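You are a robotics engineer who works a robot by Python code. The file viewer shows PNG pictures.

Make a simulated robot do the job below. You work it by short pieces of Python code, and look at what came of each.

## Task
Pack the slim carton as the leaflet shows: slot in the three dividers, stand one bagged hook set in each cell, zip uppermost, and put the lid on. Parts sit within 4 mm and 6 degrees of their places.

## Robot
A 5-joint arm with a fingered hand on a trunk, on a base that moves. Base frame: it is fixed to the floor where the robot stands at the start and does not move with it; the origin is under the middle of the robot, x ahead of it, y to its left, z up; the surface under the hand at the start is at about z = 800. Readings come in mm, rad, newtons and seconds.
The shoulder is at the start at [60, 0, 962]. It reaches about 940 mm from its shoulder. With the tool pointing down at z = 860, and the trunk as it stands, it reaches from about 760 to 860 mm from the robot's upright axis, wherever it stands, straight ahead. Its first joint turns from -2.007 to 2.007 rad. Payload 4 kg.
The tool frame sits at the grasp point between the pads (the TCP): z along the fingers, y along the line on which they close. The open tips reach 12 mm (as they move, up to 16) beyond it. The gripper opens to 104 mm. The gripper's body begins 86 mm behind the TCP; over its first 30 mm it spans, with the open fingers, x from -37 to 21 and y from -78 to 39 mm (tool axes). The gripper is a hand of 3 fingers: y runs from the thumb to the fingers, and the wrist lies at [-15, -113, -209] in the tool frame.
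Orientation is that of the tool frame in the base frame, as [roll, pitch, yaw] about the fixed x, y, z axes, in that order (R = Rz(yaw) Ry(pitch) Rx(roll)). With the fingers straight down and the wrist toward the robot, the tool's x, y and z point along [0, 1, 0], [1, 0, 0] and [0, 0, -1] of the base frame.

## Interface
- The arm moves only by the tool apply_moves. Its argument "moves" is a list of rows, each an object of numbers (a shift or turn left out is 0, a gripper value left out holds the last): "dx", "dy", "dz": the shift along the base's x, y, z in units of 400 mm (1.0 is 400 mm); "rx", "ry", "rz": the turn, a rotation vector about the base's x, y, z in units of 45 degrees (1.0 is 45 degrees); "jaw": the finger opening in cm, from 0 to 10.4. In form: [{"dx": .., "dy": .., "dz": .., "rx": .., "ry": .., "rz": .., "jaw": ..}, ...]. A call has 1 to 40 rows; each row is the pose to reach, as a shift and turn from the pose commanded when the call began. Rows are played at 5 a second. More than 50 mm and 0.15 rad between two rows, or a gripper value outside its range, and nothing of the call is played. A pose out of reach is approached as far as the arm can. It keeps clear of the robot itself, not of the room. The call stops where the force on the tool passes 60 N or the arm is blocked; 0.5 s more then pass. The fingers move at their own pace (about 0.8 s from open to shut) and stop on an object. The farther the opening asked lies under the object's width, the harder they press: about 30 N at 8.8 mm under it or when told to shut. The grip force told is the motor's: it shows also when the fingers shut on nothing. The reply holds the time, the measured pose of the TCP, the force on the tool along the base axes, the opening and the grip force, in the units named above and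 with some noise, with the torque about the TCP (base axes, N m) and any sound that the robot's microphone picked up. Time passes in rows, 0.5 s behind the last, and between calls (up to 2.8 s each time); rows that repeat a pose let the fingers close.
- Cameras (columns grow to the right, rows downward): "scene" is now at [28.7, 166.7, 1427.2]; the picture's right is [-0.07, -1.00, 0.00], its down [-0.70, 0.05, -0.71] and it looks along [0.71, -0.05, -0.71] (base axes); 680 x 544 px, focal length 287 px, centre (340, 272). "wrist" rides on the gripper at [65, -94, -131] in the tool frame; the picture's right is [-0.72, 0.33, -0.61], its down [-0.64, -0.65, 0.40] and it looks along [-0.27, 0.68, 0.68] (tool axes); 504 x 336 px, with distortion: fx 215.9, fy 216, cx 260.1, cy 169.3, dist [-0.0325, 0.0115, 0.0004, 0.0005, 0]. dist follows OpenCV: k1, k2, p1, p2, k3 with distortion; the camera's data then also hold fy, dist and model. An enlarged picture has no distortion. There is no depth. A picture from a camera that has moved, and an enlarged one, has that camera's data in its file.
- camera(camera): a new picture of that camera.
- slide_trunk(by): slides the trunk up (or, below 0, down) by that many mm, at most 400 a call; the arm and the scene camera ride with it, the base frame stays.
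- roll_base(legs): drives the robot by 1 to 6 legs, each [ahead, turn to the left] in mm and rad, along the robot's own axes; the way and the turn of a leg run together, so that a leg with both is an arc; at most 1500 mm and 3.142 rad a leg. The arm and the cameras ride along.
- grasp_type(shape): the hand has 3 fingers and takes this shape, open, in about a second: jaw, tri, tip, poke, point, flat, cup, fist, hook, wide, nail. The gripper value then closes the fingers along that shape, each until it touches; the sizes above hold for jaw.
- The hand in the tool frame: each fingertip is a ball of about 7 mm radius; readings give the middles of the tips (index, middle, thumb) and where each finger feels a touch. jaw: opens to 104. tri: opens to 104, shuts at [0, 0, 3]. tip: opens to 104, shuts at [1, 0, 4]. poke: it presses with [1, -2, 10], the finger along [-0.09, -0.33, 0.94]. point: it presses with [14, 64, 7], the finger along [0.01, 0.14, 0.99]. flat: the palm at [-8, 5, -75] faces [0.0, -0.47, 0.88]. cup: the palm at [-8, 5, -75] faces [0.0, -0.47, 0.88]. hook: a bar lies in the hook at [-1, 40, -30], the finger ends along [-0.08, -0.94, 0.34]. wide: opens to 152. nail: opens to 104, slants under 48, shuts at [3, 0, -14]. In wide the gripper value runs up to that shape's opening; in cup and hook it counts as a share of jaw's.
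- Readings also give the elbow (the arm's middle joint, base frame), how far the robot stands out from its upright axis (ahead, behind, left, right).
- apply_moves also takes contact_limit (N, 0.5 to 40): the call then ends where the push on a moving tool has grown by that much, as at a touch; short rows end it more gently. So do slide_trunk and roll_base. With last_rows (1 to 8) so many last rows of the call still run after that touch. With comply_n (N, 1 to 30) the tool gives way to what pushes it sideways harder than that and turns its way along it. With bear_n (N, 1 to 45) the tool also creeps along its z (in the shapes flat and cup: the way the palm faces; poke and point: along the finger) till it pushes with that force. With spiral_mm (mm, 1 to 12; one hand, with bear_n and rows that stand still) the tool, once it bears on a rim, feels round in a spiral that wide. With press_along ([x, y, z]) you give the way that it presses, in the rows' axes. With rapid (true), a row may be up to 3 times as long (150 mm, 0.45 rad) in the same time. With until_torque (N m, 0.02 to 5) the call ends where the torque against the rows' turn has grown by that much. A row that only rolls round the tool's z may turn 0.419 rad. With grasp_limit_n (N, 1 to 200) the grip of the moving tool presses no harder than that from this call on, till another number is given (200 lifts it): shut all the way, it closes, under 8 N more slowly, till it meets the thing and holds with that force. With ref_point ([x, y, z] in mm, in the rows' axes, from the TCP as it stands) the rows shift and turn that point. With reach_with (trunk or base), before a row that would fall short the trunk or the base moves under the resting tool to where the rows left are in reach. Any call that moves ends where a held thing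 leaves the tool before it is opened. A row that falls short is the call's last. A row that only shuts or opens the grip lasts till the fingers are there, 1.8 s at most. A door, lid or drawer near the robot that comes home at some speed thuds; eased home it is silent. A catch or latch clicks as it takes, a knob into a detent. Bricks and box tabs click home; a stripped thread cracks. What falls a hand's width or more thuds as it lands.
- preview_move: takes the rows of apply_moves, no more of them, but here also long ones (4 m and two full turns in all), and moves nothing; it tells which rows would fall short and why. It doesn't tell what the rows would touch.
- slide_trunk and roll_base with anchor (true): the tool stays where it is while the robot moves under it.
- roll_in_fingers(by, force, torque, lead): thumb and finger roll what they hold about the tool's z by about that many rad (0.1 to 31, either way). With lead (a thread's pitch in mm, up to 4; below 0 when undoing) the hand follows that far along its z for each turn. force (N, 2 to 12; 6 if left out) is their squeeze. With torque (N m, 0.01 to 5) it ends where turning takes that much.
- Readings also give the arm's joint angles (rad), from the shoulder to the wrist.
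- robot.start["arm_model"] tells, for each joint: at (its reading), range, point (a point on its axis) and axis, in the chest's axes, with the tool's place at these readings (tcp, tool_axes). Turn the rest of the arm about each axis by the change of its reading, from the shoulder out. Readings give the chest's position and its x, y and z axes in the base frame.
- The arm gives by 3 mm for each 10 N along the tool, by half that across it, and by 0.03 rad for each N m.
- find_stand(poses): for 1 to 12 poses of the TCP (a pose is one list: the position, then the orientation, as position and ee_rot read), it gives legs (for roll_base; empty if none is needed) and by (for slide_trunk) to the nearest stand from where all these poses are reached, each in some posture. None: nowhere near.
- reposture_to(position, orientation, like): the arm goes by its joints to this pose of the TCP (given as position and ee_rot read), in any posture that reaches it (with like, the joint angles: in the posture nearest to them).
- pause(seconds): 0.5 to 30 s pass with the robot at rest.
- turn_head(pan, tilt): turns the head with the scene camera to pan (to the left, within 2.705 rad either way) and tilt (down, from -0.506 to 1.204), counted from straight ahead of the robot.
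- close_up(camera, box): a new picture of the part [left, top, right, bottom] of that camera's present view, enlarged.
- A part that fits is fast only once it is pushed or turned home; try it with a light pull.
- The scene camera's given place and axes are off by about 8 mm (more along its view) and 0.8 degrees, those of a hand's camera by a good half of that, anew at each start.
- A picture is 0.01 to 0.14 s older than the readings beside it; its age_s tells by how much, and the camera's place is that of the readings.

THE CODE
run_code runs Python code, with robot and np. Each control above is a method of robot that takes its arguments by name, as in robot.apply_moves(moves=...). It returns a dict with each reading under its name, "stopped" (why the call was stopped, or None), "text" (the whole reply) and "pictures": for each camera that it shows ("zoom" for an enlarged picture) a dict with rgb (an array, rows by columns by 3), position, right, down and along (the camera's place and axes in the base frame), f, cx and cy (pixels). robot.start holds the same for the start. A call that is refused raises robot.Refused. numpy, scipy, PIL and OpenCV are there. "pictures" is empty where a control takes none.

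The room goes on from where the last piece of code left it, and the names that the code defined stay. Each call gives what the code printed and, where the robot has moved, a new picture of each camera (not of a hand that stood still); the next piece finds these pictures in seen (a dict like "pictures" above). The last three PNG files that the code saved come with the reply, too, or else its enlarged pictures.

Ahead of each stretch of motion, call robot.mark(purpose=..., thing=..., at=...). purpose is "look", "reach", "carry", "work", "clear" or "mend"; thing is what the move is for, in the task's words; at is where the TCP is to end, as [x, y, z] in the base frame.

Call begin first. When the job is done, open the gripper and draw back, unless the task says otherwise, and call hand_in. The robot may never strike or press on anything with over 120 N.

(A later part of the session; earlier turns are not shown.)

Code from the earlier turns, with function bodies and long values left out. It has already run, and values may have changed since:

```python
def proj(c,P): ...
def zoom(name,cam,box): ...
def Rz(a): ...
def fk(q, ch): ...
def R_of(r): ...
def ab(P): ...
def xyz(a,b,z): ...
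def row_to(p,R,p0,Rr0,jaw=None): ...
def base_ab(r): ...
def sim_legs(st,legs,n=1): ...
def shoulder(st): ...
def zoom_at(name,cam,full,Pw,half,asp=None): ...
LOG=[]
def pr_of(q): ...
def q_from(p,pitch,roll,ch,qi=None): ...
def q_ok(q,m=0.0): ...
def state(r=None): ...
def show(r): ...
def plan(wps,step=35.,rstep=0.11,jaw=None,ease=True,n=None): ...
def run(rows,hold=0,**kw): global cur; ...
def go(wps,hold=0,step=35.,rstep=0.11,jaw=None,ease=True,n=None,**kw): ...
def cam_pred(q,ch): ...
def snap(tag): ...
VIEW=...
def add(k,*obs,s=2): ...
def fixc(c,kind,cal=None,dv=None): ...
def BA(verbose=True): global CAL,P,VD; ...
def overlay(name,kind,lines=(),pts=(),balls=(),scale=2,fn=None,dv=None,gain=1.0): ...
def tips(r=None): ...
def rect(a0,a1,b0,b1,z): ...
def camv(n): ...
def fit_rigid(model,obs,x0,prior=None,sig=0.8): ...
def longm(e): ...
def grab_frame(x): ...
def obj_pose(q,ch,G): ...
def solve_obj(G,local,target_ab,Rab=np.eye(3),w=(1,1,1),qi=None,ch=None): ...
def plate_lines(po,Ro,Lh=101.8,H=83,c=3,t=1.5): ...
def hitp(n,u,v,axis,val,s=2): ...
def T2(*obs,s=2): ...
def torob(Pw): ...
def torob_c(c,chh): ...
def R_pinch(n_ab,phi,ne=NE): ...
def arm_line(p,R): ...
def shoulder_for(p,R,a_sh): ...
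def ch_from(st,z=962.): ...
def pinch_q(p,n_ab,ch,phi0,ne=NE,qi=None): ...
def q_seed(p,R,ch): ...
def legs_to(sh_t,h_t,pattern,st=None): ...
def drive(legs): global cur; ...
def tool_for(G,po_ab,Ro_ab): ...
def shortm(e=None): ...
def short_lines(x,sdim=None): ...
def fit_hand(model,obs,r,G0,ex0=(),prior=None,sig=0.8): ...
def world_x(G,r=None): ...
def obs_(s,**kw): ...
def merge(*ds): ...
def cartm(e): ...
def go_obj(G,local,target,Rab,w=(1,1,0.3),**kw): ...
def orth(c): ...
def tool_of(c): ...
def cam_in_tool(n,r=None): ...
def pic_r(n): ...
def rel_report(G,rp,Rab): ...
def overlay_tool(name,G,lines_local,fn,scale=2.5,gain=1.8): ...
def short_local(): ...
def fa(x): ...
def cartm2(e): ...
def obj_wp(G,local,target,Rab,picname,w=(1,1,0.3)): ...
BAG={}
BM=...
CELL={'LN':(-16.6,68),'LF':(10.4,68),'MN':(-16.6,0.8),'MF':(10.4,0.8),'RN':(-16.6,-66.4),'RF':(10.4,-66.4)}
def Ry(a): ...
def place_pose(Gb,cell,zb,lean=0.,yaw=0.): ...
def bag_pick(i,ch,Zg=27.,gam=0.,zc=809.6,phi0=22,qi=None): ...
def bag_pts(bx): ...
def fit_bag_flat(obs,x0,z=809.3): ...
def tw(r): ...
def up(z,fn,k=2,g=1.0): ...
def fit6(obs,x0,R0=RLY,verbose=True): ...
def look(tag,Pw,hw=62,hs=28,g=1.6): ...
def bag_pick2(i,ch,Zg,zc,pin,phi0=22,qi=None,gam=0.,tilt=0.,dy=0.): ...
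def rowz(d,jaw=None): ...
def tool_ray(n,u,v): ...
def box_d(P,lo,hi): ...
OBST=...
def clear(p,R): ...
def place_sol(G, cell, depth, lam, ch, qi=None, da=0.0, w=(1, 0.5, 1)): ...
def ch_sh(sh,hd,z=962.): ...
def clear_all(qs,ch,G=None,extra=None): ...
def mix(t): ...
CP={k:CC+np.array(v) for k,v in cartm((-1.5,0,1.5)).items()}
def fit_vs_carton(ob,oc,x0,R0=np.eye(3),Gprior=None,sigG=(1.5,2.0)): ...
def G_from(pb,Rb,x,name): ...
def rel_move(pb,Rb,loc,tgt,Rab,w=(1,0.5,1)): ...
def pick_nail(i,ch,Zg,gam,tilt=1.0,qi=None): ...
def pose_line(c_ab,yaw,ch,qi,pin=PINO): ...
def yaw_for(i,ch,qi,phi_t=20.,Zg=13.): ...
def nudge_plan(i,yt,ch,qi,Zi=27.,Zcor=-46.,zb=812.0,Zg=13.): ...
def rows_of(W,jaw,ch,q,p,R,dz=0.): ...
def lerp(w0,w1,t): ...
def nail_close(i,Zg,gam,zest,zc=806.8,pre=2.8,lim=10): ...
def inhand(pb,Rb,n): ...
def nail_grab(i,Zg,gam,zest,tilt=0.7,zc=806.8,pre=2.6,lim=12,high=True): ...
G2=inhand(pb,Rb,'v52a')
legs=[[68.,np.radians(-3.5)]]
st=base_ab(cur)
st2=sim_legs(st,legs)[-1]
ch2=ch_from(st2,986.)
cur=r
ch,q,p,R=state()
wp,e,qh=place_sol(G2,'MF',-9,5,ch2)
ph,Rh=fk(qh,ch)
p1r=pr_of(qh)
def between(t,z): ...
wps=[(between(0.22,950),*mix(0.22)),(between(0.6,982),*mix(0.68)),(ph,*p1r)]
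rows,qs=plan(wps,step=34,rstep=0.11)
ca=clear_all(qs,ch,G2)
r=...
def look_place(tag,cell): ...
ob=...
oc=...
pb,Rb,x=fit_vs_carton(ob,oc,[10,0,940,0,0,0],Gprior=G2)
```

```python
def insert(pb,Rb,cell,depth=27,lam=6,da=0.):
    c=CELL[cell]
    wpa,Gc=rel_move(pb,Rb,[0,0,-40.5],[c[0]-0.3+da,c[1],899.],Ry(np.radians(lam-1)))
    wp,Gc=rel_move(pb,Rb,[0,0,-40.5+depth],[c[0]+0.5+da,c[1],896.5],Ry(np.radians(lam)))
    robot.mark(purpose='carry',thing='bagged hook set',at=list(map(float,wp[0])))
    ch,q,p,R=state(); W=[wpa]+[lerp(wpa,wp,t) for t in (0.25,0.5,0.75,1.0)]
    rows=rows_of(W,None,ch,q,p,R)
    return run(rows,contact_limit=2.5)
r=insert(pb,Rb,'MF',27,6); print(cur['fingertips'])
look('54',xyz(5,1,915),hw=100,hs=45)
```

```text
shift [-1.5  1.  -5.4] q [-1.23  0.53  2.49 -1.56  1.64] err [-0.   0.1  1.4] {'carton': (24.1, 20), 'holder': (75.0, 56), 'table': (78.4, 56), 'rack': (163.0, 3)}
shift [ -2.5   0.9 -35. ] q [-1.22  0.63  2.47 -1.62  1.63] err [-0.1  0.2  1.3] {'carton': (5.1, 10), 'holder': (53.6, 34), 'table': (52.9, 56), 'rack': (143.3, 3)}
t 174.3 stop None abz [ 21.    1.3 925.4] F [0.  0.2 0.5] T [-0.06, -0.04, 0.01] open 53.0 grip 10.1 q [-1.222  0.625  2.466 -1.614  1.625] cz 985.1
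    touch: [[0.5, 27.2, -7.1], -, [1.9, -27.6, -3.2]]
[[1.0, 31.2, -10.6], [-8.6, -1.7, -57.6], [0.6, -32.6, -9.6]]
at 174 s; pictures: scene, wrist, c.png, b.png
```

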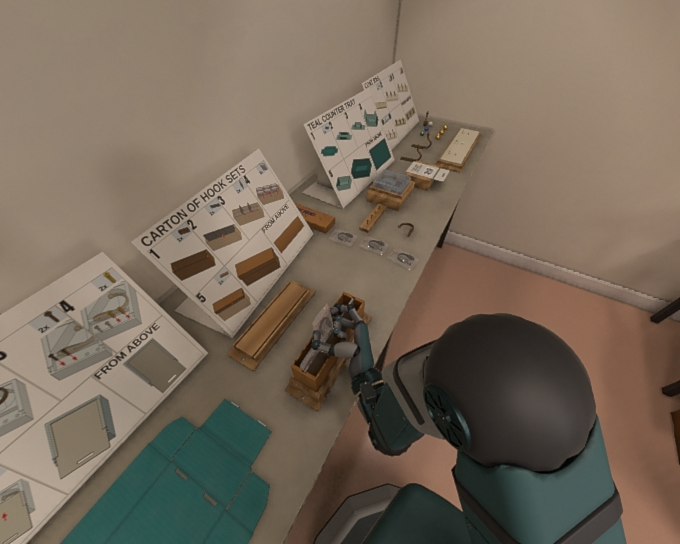

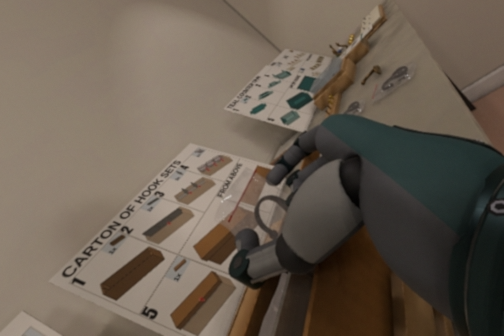

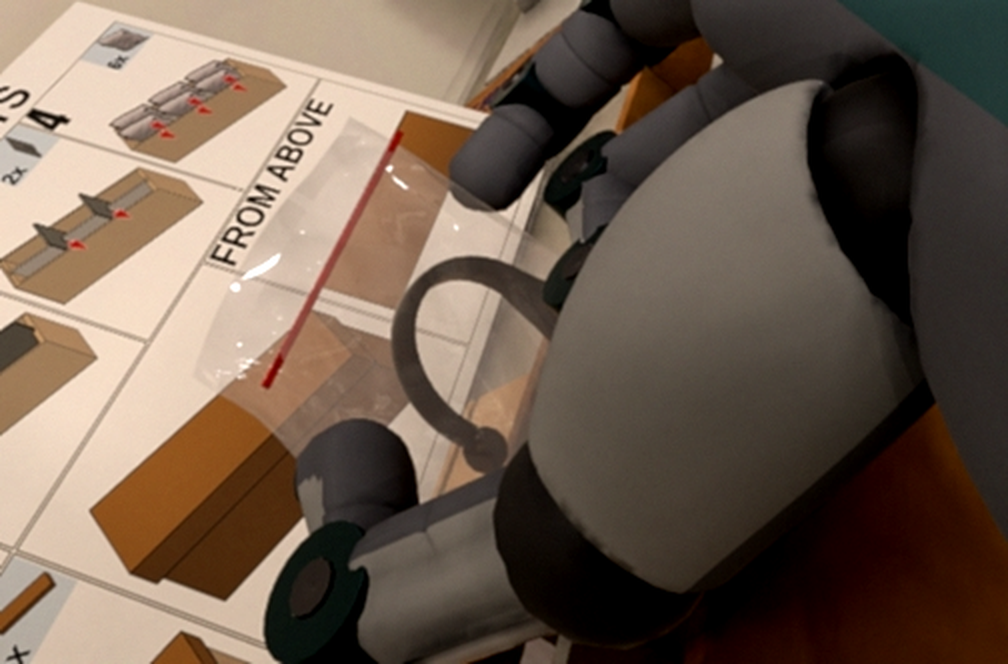

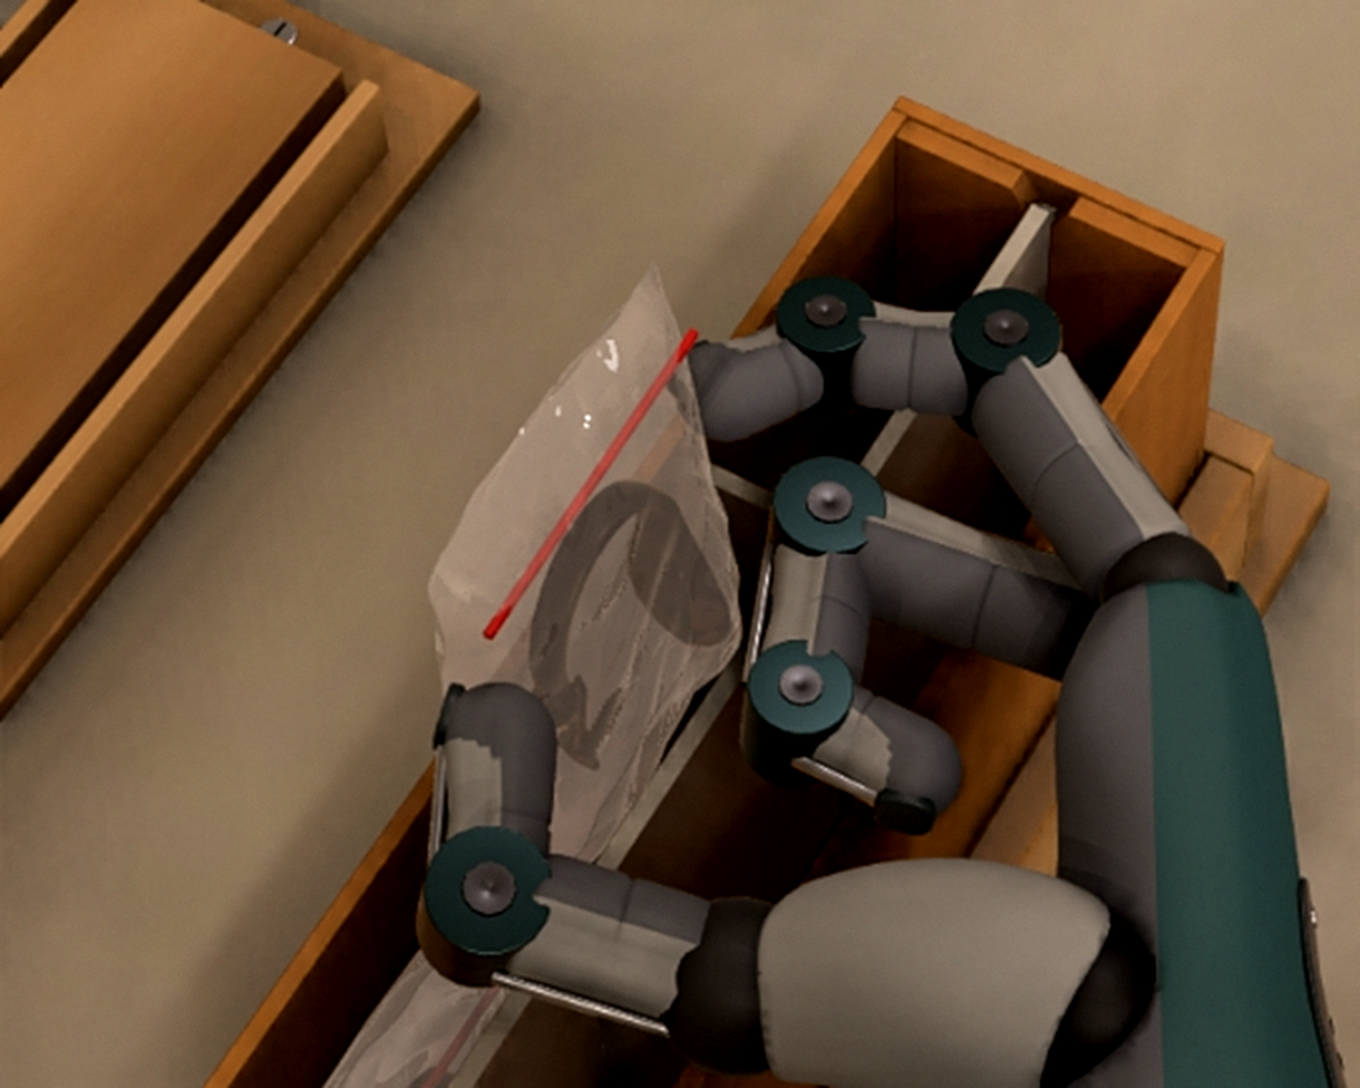

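```python
robot.mark(purpose='clear',thing='bagged hook set',at=list(map(float,cur['position'])))
r=run([{'jaw':6.6}])
w,s=snap('v55'); VIEW['v55w']='55w'; VIEW['v55s']='55s'
zh=zoom_at('v55h','scene',s,xyz(0,0,900),45); up(zh,'/tmp/a.png',1,1.6); VIEW['v55h']='55s'
zc=zoom_at('v55c','scene',s,xyz(64,-368,810),48); up(zc,'/tmp/b.png',2,1.8); VIEW['v55c']='55s'
for i in (3,4,5): print(i,[np.round(proj(camv('v55c'),P_)[0]*2) for P_ in bag_pts(BAG[i])])
```

```text
t 175.6 stop None abz [ 21.1   1.3 925.6] F [-0.8 -0.4 -0.5] T [0.0, 0.0, -0.01] open 65.6 grip 0.1 q [-1.222  0.625  2.466 -1.614  1.625] cz 985.1
    mean force: [-0.14, -0.11, -0.23]
3 [array([897., 719.]), array([1034.,  585.]), array([1061.,  775.]), array([1179.,  905.]), array([1315.,  757.]), array([856., 723.]), array([1003.,  585.])]
4 [array([496., 553.]), array([603., 413.]), array([657., 586.]), array([786., 692.]), array([888., 540.]), array([458., 563.]), array([573., 418.])]
5 [array([ 59., 447.]), array([170., 311.]), array([216., 475.]), array([337., 573.]), array([445., 427.]), array([ 24., 458.]), array([145., 317.])]
at 176 s; pictures: scene, wrist, a.png, b.png
```

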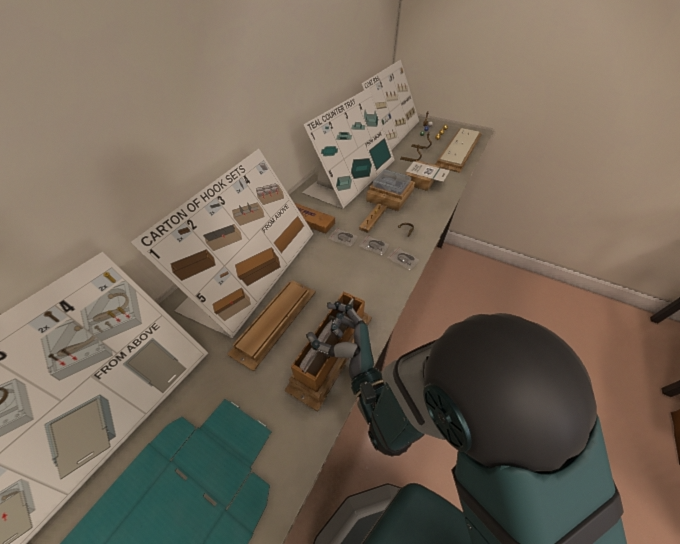

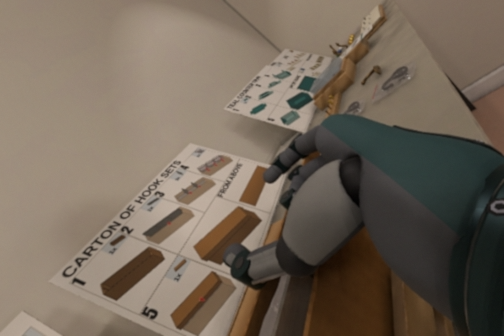

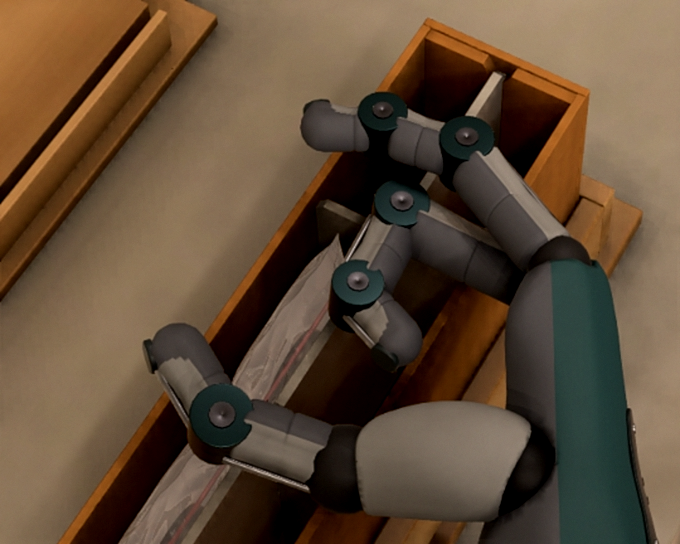

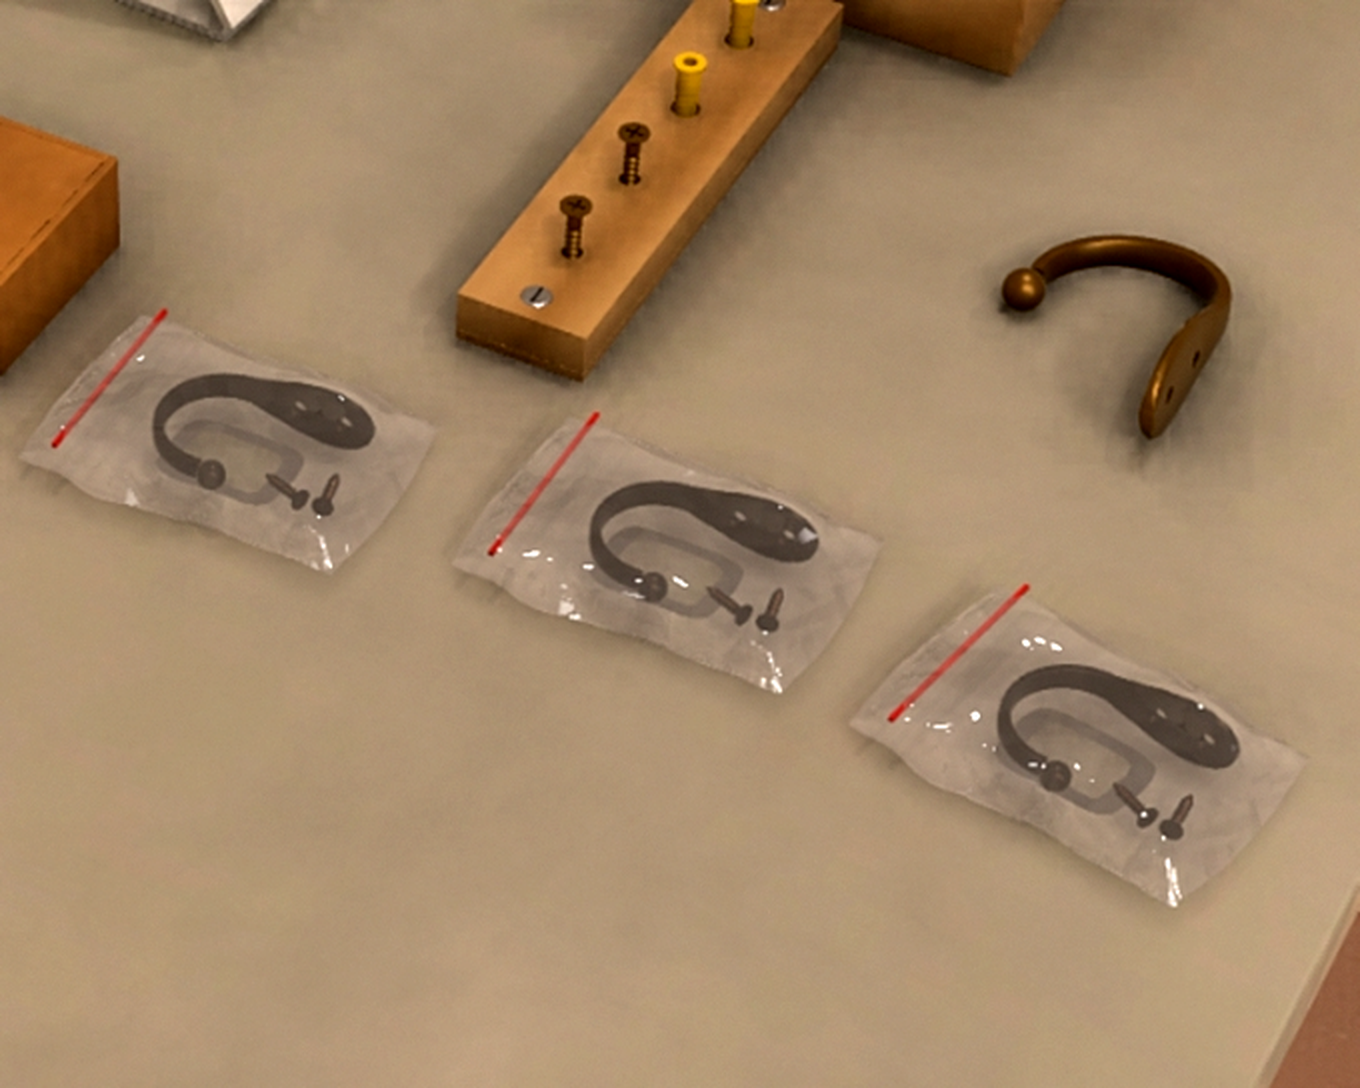

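```python
for nm,uv,z in [('board',(457,337),800.5),('board',(583,379),800.5),('board top',(585,336),814),('screw',(574,256),814),('lid',(120,245),800.5),('hook',(1150,437),800.5),('hookball',(1023,290),805)]:
    print(nm,hitp('v55c',*uv,2,z).round(1))
OBST['board']=([103,-600,800],[137,-428,816]); OBST['screws']=([113,-600,800],[127,-462,840])
OBST['lid']=([231,-414.4,800],[449,-352.5,826])
def nudge_plan(i,yt,ch,qi,Zi=27.,Zcor=-50.,zb=812.0,Zg=14.):
    bx=BAG[i]; Rb=Rz(bx[2])[:2,:2]; Rn=Rz(yt)[:2,:2]
    cor=bx[:2]+Rb@[Zcor,0]; cn=cor+Rn@[-Zcor,0]
    half=Rn@[0,38.6]
    i0=bx[:2]+Rb@[Zi,-35.5]; i1=cn+Rn@[Zi-1,-33.3]
    c0=i0+half; c1=i1+half; c2=cn+Rn@[Zg+0.5,0]
    W=[pose_line(np.r_[c,z],yt,ch,qi)[0] for c,z in [(c0,zb+22),(c0,zb),(c1,zb),(c2,zb+0.5)]]
    print('c0',c0.round(1),'c1',c1.round(1),'c2',c2.round(1),'bag ->',cn.round(1),np.degrees(yt).round(1))
    return W,np.r_[cn,yt]
ch,q,p,R=state(); qi=np.array([-0.85,0.9,1.0,0.5,0.55])
yt=yaw_for(4,ch,qi); W,bn=nudge_plan(4,yt,ch,qi)
def reach_rows(W,via=None):
    ch,q,p,R=state(); p0r=np.array(pr_of(q)); p1r=np.array(W[0][1:]); mx=lambda t: tuple(p0r*(1-t)+p1r*t)
    def bt(t,z): P_=p*(1-t)+W[0][0]*t; P_[2]=z; return P_
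    wps=[(p+xyz(3,-12,22)-xyz(0,0,0),*mx(0.04),6.6),(bt(0.27,972),*mx(0.33),6.4),(bt(0.66,935),*mx(0.8),6.15),(W[0][0]+[0,0,22],*mx(1),6.15)]
    rows,qs=plan(wps,step=42,rstep=0.13)
    n=max(3,int(np.ceil(np.linalg.norm(W[2][0]-W[1][0])/7)))
    seq=[W[0],lerp(W[0],W[1],0.65),W[1]]+[lerp(W[1],W[2],(k+1)/n) for k in range(n)]+[W[2],W[3]]
    pm=np.array(cur['position']); off=p-pm if np.linalg.norm(p-pm)>2.5 else np.zeros(3)
    qi=qs[-1]
    for w_ in seq:
        qi,e=q_from(w_[0]+off,w_[1],w_[2],ch,qi); assert e<0.5 and q_ok(qi),(e,qi); qs.append(qi); rows.append(row_to(*fk(qi,ch),p,R,6.15))
    print(len(rows),clear_all(qs,ch),np.max(qs,0).round(2),qs[-1].round(2)); return rows
rows=reach_rows(W); print(ab(p),ab(np.array(cur['position'])),ab(pic_r('v55w')['position']))
```

```text
board [ 143.3 -423.2  800.5]
board [ 110.2 -424.2  800.5]
board top [ 110.5 -423.7  814. ]
screw [ 125.6 -448.9  814. ]
lid [ 231.4 -413.6  800.5]
hook [ -14.5 -470.4  800.5]
hookball [  29.9 -500.3  805. ]
c0 [  83.6 -373.7] c1 [  87.8 -355.7] c2 [  77.6 -363.1] bag -> [  63.3 -365.9] 11.2
24 {'carton': (20.2, 0, 14), 'holder': (75.0, 0, 56), 'table': (7.0, 19, 3), 'rack': (148.3, 8, 3), 'board': (13.0, 18, 1), 'screws': (37.6, 18, 2), 'lid': (131.4, 22, 0)} [-0.9   1.22  2.47  0.63  1.59] [-0.9   1.15  0.79  0.48  0.55]
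[ 20.754   1.847 925.385] [ 21.074   1.269 925.6  ] [ 20.567   2.881 924.08 ]
at 176 s; pictures: none, as the robot has not moved
```

```python
OBST['board']=([109,-600,800],[144,-423,815]); OBST['screws']=([119,-600,800],[132,-443,838])
robot.mark(purpose='reach',thing='bagged hook set',at=list(map(float,W[3][0])))
r=run(rows); print(tw(cur))
look('56',xyz(72,-365,812),hw=70,hs=30)
def pred(i_pose,names):
    for n in names: print(n,{k:tuple(int(v) for v in np.round(proj(camv(n),P_)[0]*2)) for k,P_ in zip(BM,bag_pts(i_pose))})
pred(bn,['v56a','v56h'])
```

```text
t 180.9 stop None abz [  78.9 -363.1  808.7] F [ 0.1 -0.  -0.1] T [-0.03, 0.01, -0.01] open 61.6 grip 0.1 q [-0.899  1.143  0.796  0.476  0.552] cz 985.1
[(array([  84.2, -401. ,  813.1]), None), (array([  69.5, -325.4,  813.1]), None)]
v56a {'zL': (209, 421), 'zR': (394, 61), 'ball': (537, 492), 'bl': (811, 778), 'br': (870, 344), 'tl': (115, 417), 'tr': (326, 51)}
v56h {'zL': (447, 656), 'zR': (549, 404), 'ball': (711, 672), 'bl': (954, 815), 'br': (1039, 546), 'tl': (382, 680), 'tr': (494, 418)}
at 181 s; pictures: scene, wrist, c.png, b.png
```

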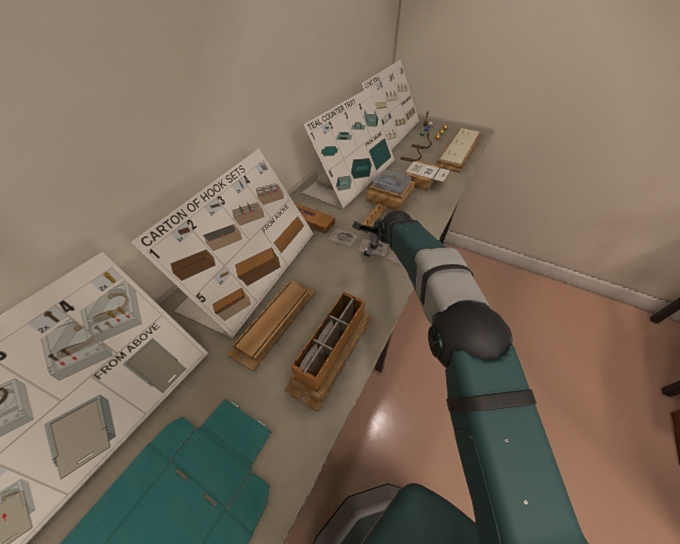

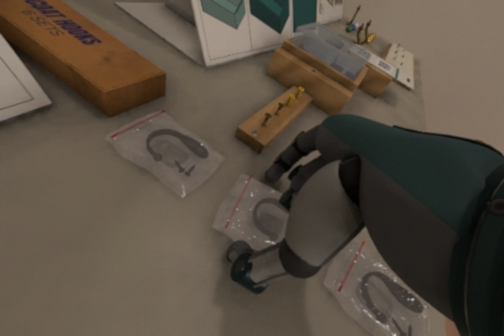

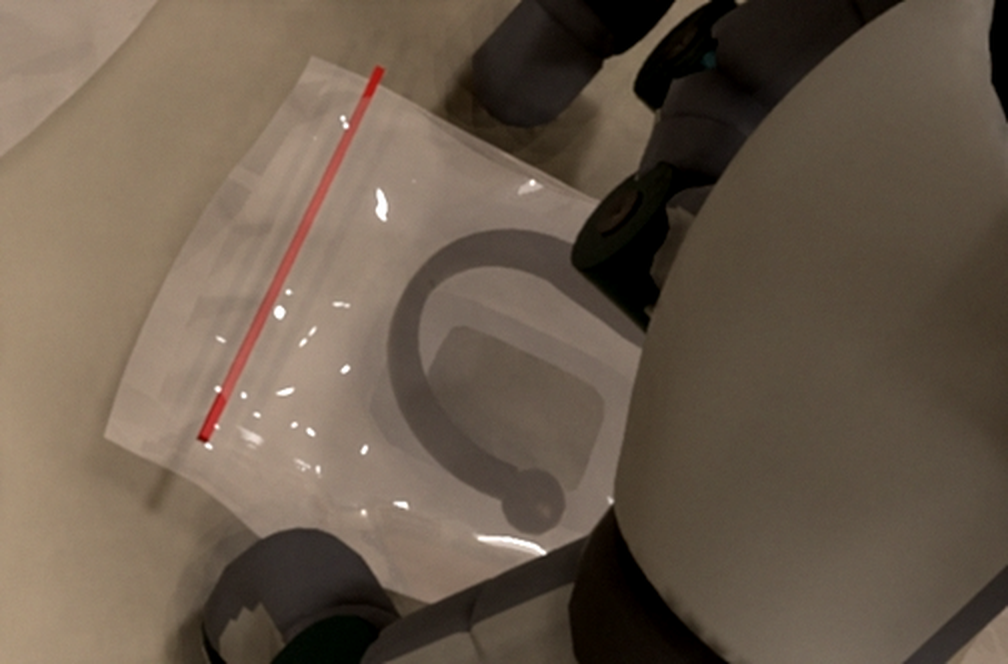

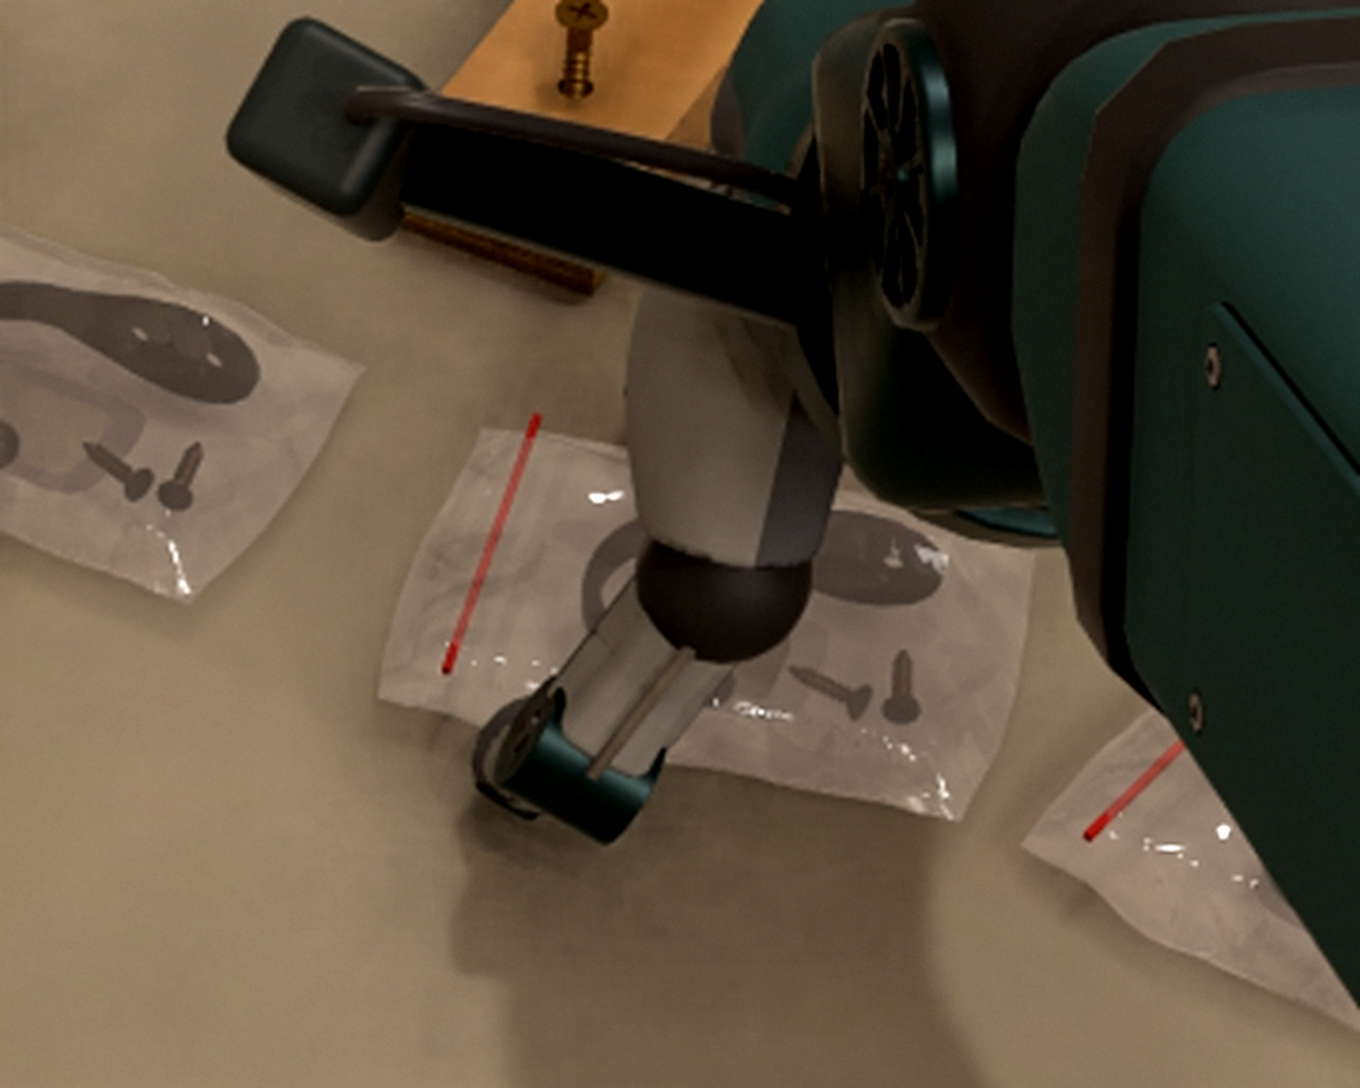

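```python
ob=obs_(2,zL=[('v56a',204,440),('v56h',446,671)],zR=[('v56a',379,69),('v56h',536,416)],tl=[('v56a',104,435),('v56h',378,697)],tr=[('v56a',311,57),('v56h',480,429)],bl=[('v56h',961,821)],ball=[('v56a',534,501)])
pb,Rb=fit6(ob,[63,-365,810,0,0,0.2]); print(ab(pic_r('v56a')['position']), ab(state()[2]), ab(np.array(cur['position'])))
def zavg(n): return np.mean([pic_r(n)['position'][2],state()[2][2],cur['position'][2]])
def flat_pose(pb,Rb,n):
    d=ab(state()[2])-ab(pic_r(n)['position']); return np.r_[pb[:2]+d[:2]*0.7,np.arctan2(Rb[1,2],Rb[0,2])]
BAG[4]=flat_pose(pb,Rb,'v56a'); print(BAG[4],np.degrees(BAG[4][2]))
def slow_lift():
    F=cur['force'][2]; d0=max(0,(F-2.2)/2.2)
    robot.mark(purpose='carry',thing='bagged hook set',at=list(map(float,np.array(cur['position'])+[0,0,4])))
    ds=[d0*0.6,d0]+[d0+0.33*k for k in range(1,13)]
    r=run([{'dz':d/400} for d in ds]); print(tw(cur),cur['fingertips'],cur.get('touch')); return r
G4=nail_grab(4,14,-0.7,zavg('v56a'),high=False,lim=10)
if cur['force'][2]>2.5 and cur['finger_force']>2: slow_lift()
look('57',xyz(72,-363,814),hw=70,hs=30)
```

```text
pos [  63.6 -364.4  809.7] rot deg [ 0.1 -0.2 12.9] off [-0.8  1.2  0.3] res [-0.6 -0.2  0.  -0.   0.1 -1.   0.4 -0.   1.1  1.   0.8 -0.5 -0.6  0.   0.3  0.6 -1.5 -0.1 -0.1  0.1 -0.5  0.8  0.2]
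[  80.176 -361.855  806.843] [  80.291 -361.744  808.752] [  78.885 -363.08   808.7  ]
[  63.68  -364.348    0.225] 12.909043438111004
phi 19.1 Pc [  79.  -361.4  807.5]
t 182.4 stop None abz [  80.3 -361.2  802.2] F [-0.6 -0.3  3.1] T [-0.02, 0.03, 0.0] open 57.6 grip 4.9 q [-0.899  1.176  0.738  0.525  0.529] cz 985.1
    touch: [[-2.0, 29.1, -2.8], -, [-0.9, -30.4, -3.6]]
[(array([  84.4, -394.2,  809.2]), array([-0.7,  3.9, -5.4])), (array([  71.4, -327.8,  810. ]), array([ 0.6, -4.2, -4.3]))] [[-0.4, 33.0, -8.0], [-9.3, -3.6, -53.5], [0.8, -34.7, -7.5]] [[-2.0, 29.1, -2.8], None, [-0.9, -30.4, -3.6]]
t 185.3 stop None abz [  79.9 -360.8  802.4] F [ 0.5 -0.3  0.6] T [0.04, 0.02, 0.02] open 56.5 grip 5.0 q [-0.899  1.173  0.742  0.529  0.529] cz 985.1
    touch: [[-0.6, 28.8, -4.9], -, [-0.1, -28.6, -4.9]]
[(array([  84. , -393.9,  809.3]), array([-0.1,  4.3, -2.9])), (array([  69.9, -328.5,  810.3]), array([ 2.3, -4.9, -2.8]))] [[-0.4, 33.0, -8.0], [-8.8, -4.8, -52.9], [-0.4, -33.9, -7.9]] [[-0.6, 28.8, -4.9], None, [-0.1, -28.6, -4.9]]
at 185 s; pictures: scene, wrist, c.png, b.png
```

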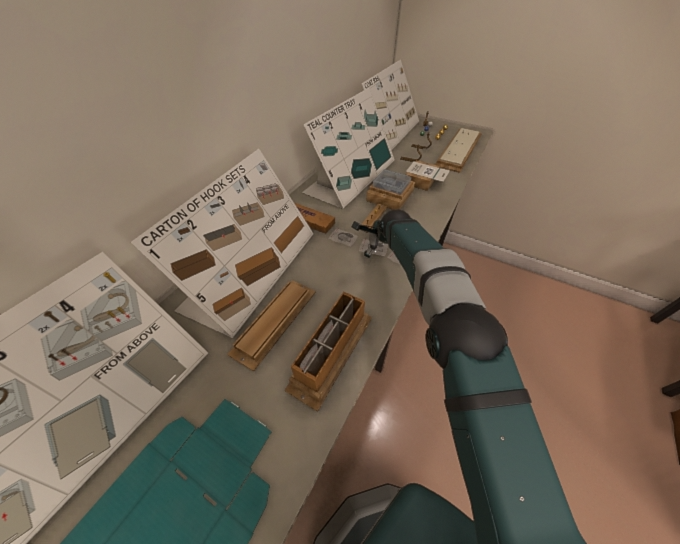

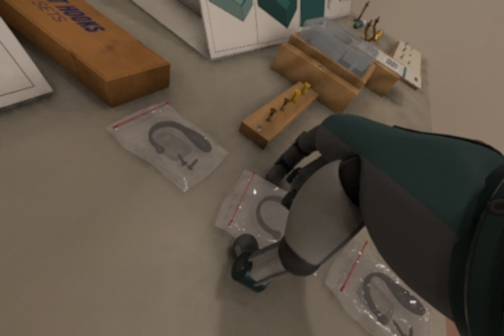

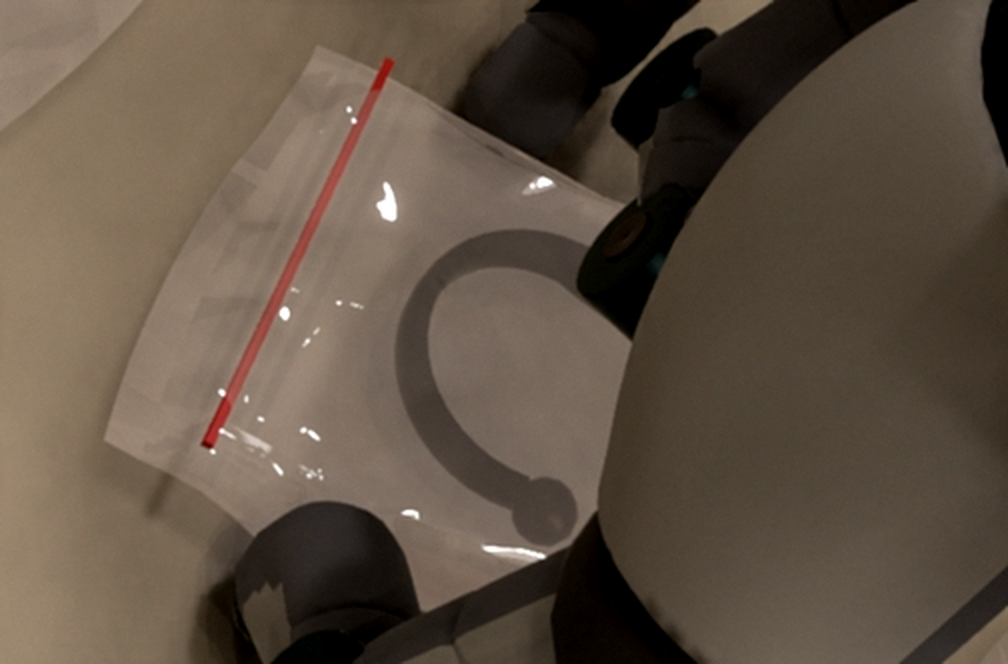

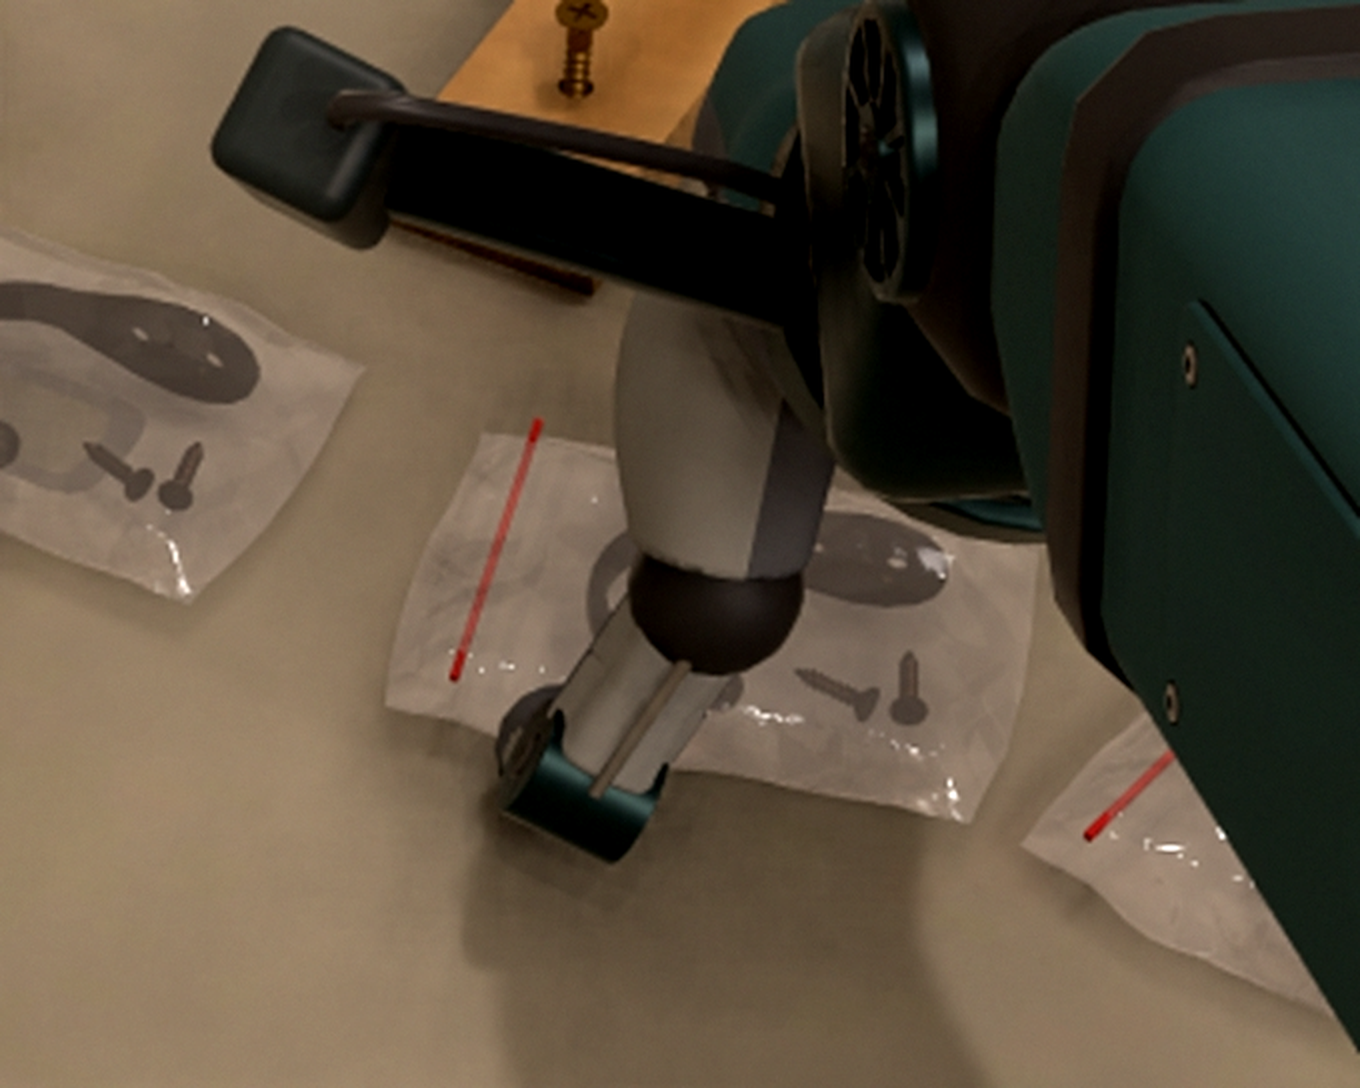

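```python
r=run([{'dz':0.35*k/400} for k in range(1,11)]); print(tw(cur),cur['fingertips'],cur.get('touch'))
look('58',xyz(72,-363,814),hw=70,hs=30)
```

```text
t 187.8 stop None abz [  80.9 -361.4  806.6] F [-0.7 -0.1 -0.4] T [0.02, 0.02, 0.01] open 55.8 grip 6.9 q [-0.901  1.171  0.733  0.539  0.529] cz 985.1
    touch: [[-1.0, 26.9, -3.9], -, [-0.3, -27.9, -3.2]]
[(array([  85.5, -392. ,  813.4]), array([-1. ,  3.8, -3.9])), (array([  71.5, -330.5,  815.9]), array([ 2.2, -3.9, -5.9]))] [[0.5, 30.8, -7.6], [-8.8, -4.8, -52.9], [0.3, -32.3, -9.1]] [[-1.0, 26.9, -3.9], None, [-0.3, -27.9, -3.2]]
at 188 s; pictures: scene, wrist, c.png, b.png
```

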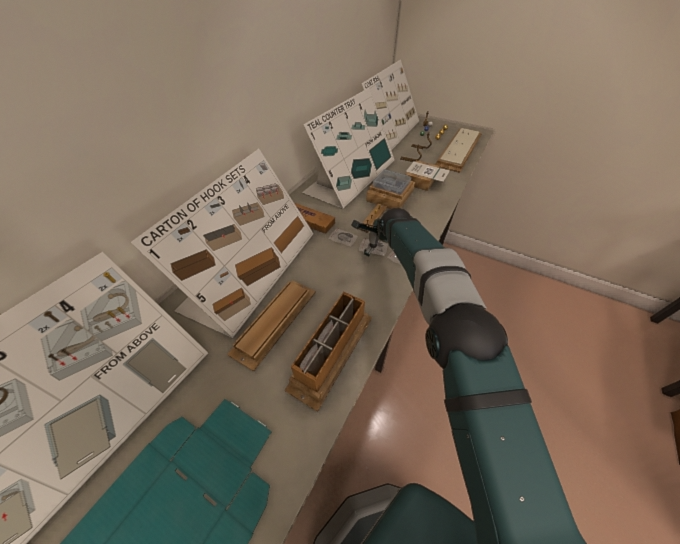

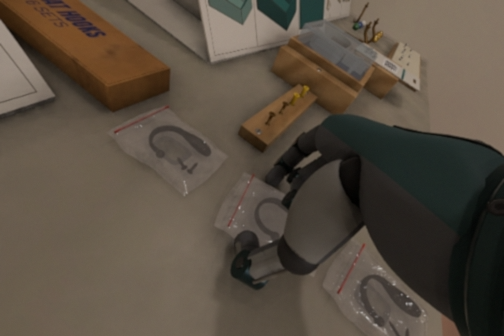

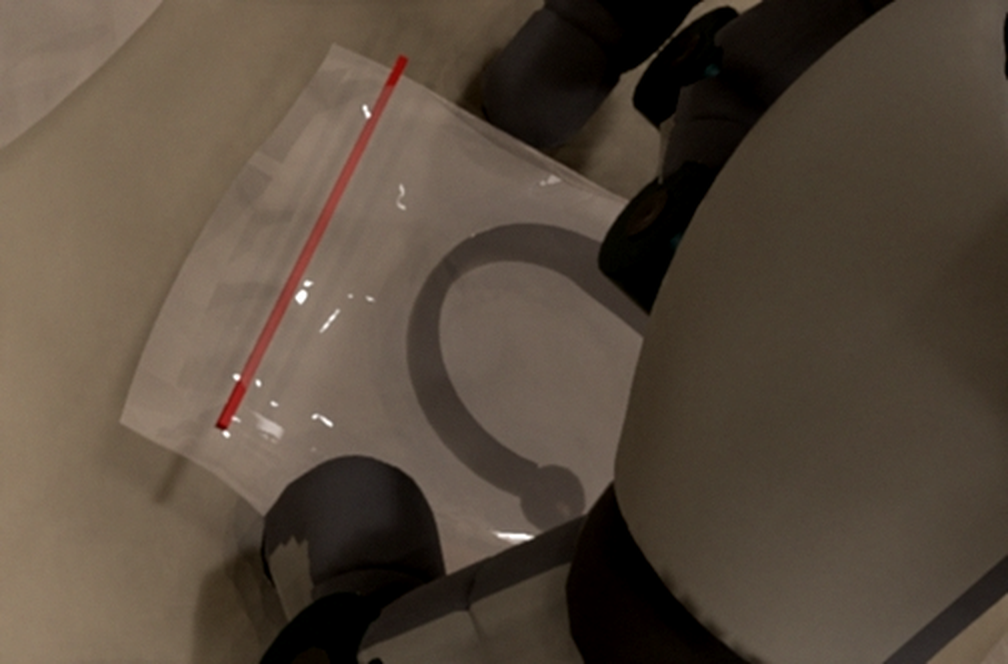

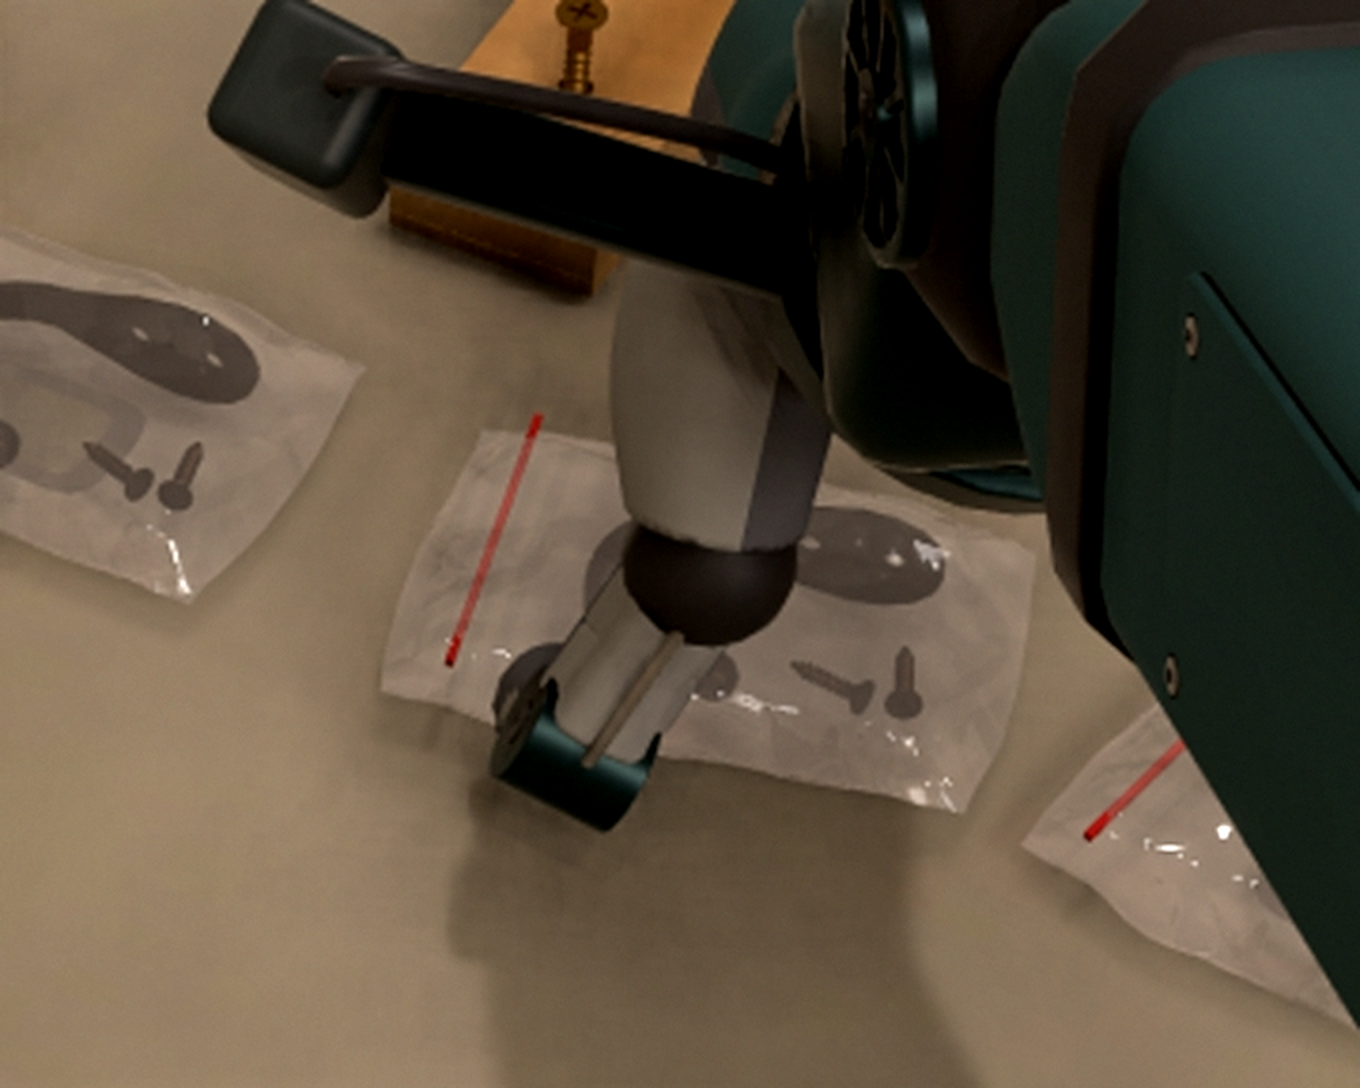

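```python
robot.mark(purpose='carry',thing='bagged hook set',at=list(map(float,np.array(cur['position'])+[0,0,30])))
r=run([{'dz':d/400} for d in (0.5,1.5,4,9,18,32)])
print(tw(cur),cur['fingertips'],cur.get('touch'))
look('59',xyz(72,-363,844),hw=70,hs=30)
```

```text
t 189.5 stop None abz [  81.  -362.1  839.7] F [ 0.6 -0.7 -0.6] T [0.04, -0.02, -0.01] open 53.8 grip 10.1 q [-0.899  1.127  0.723  0.592  0.529] cz 985.1
    touch: [[0.0, 27.0, -4.5], -, [-0.2, -27.8, -1.6]]
[(array([  86. , -392.3,  847.7]), array([-0.6,  3.4, -4.2])), (array([  71.2, -332.2,  849.9]), array([ 3.3, -2.9, -8.3]))] [[1.3, 30.4, -8.6], [-9.0, -2.5, -58.3], [0.0, -31.5, -10.2]] [[0.0, 27.0, -4.5], None, [-0.2, -27.8, -1.6]]
at 189 s; pictures: scene, wrist, c.png, b.png
```

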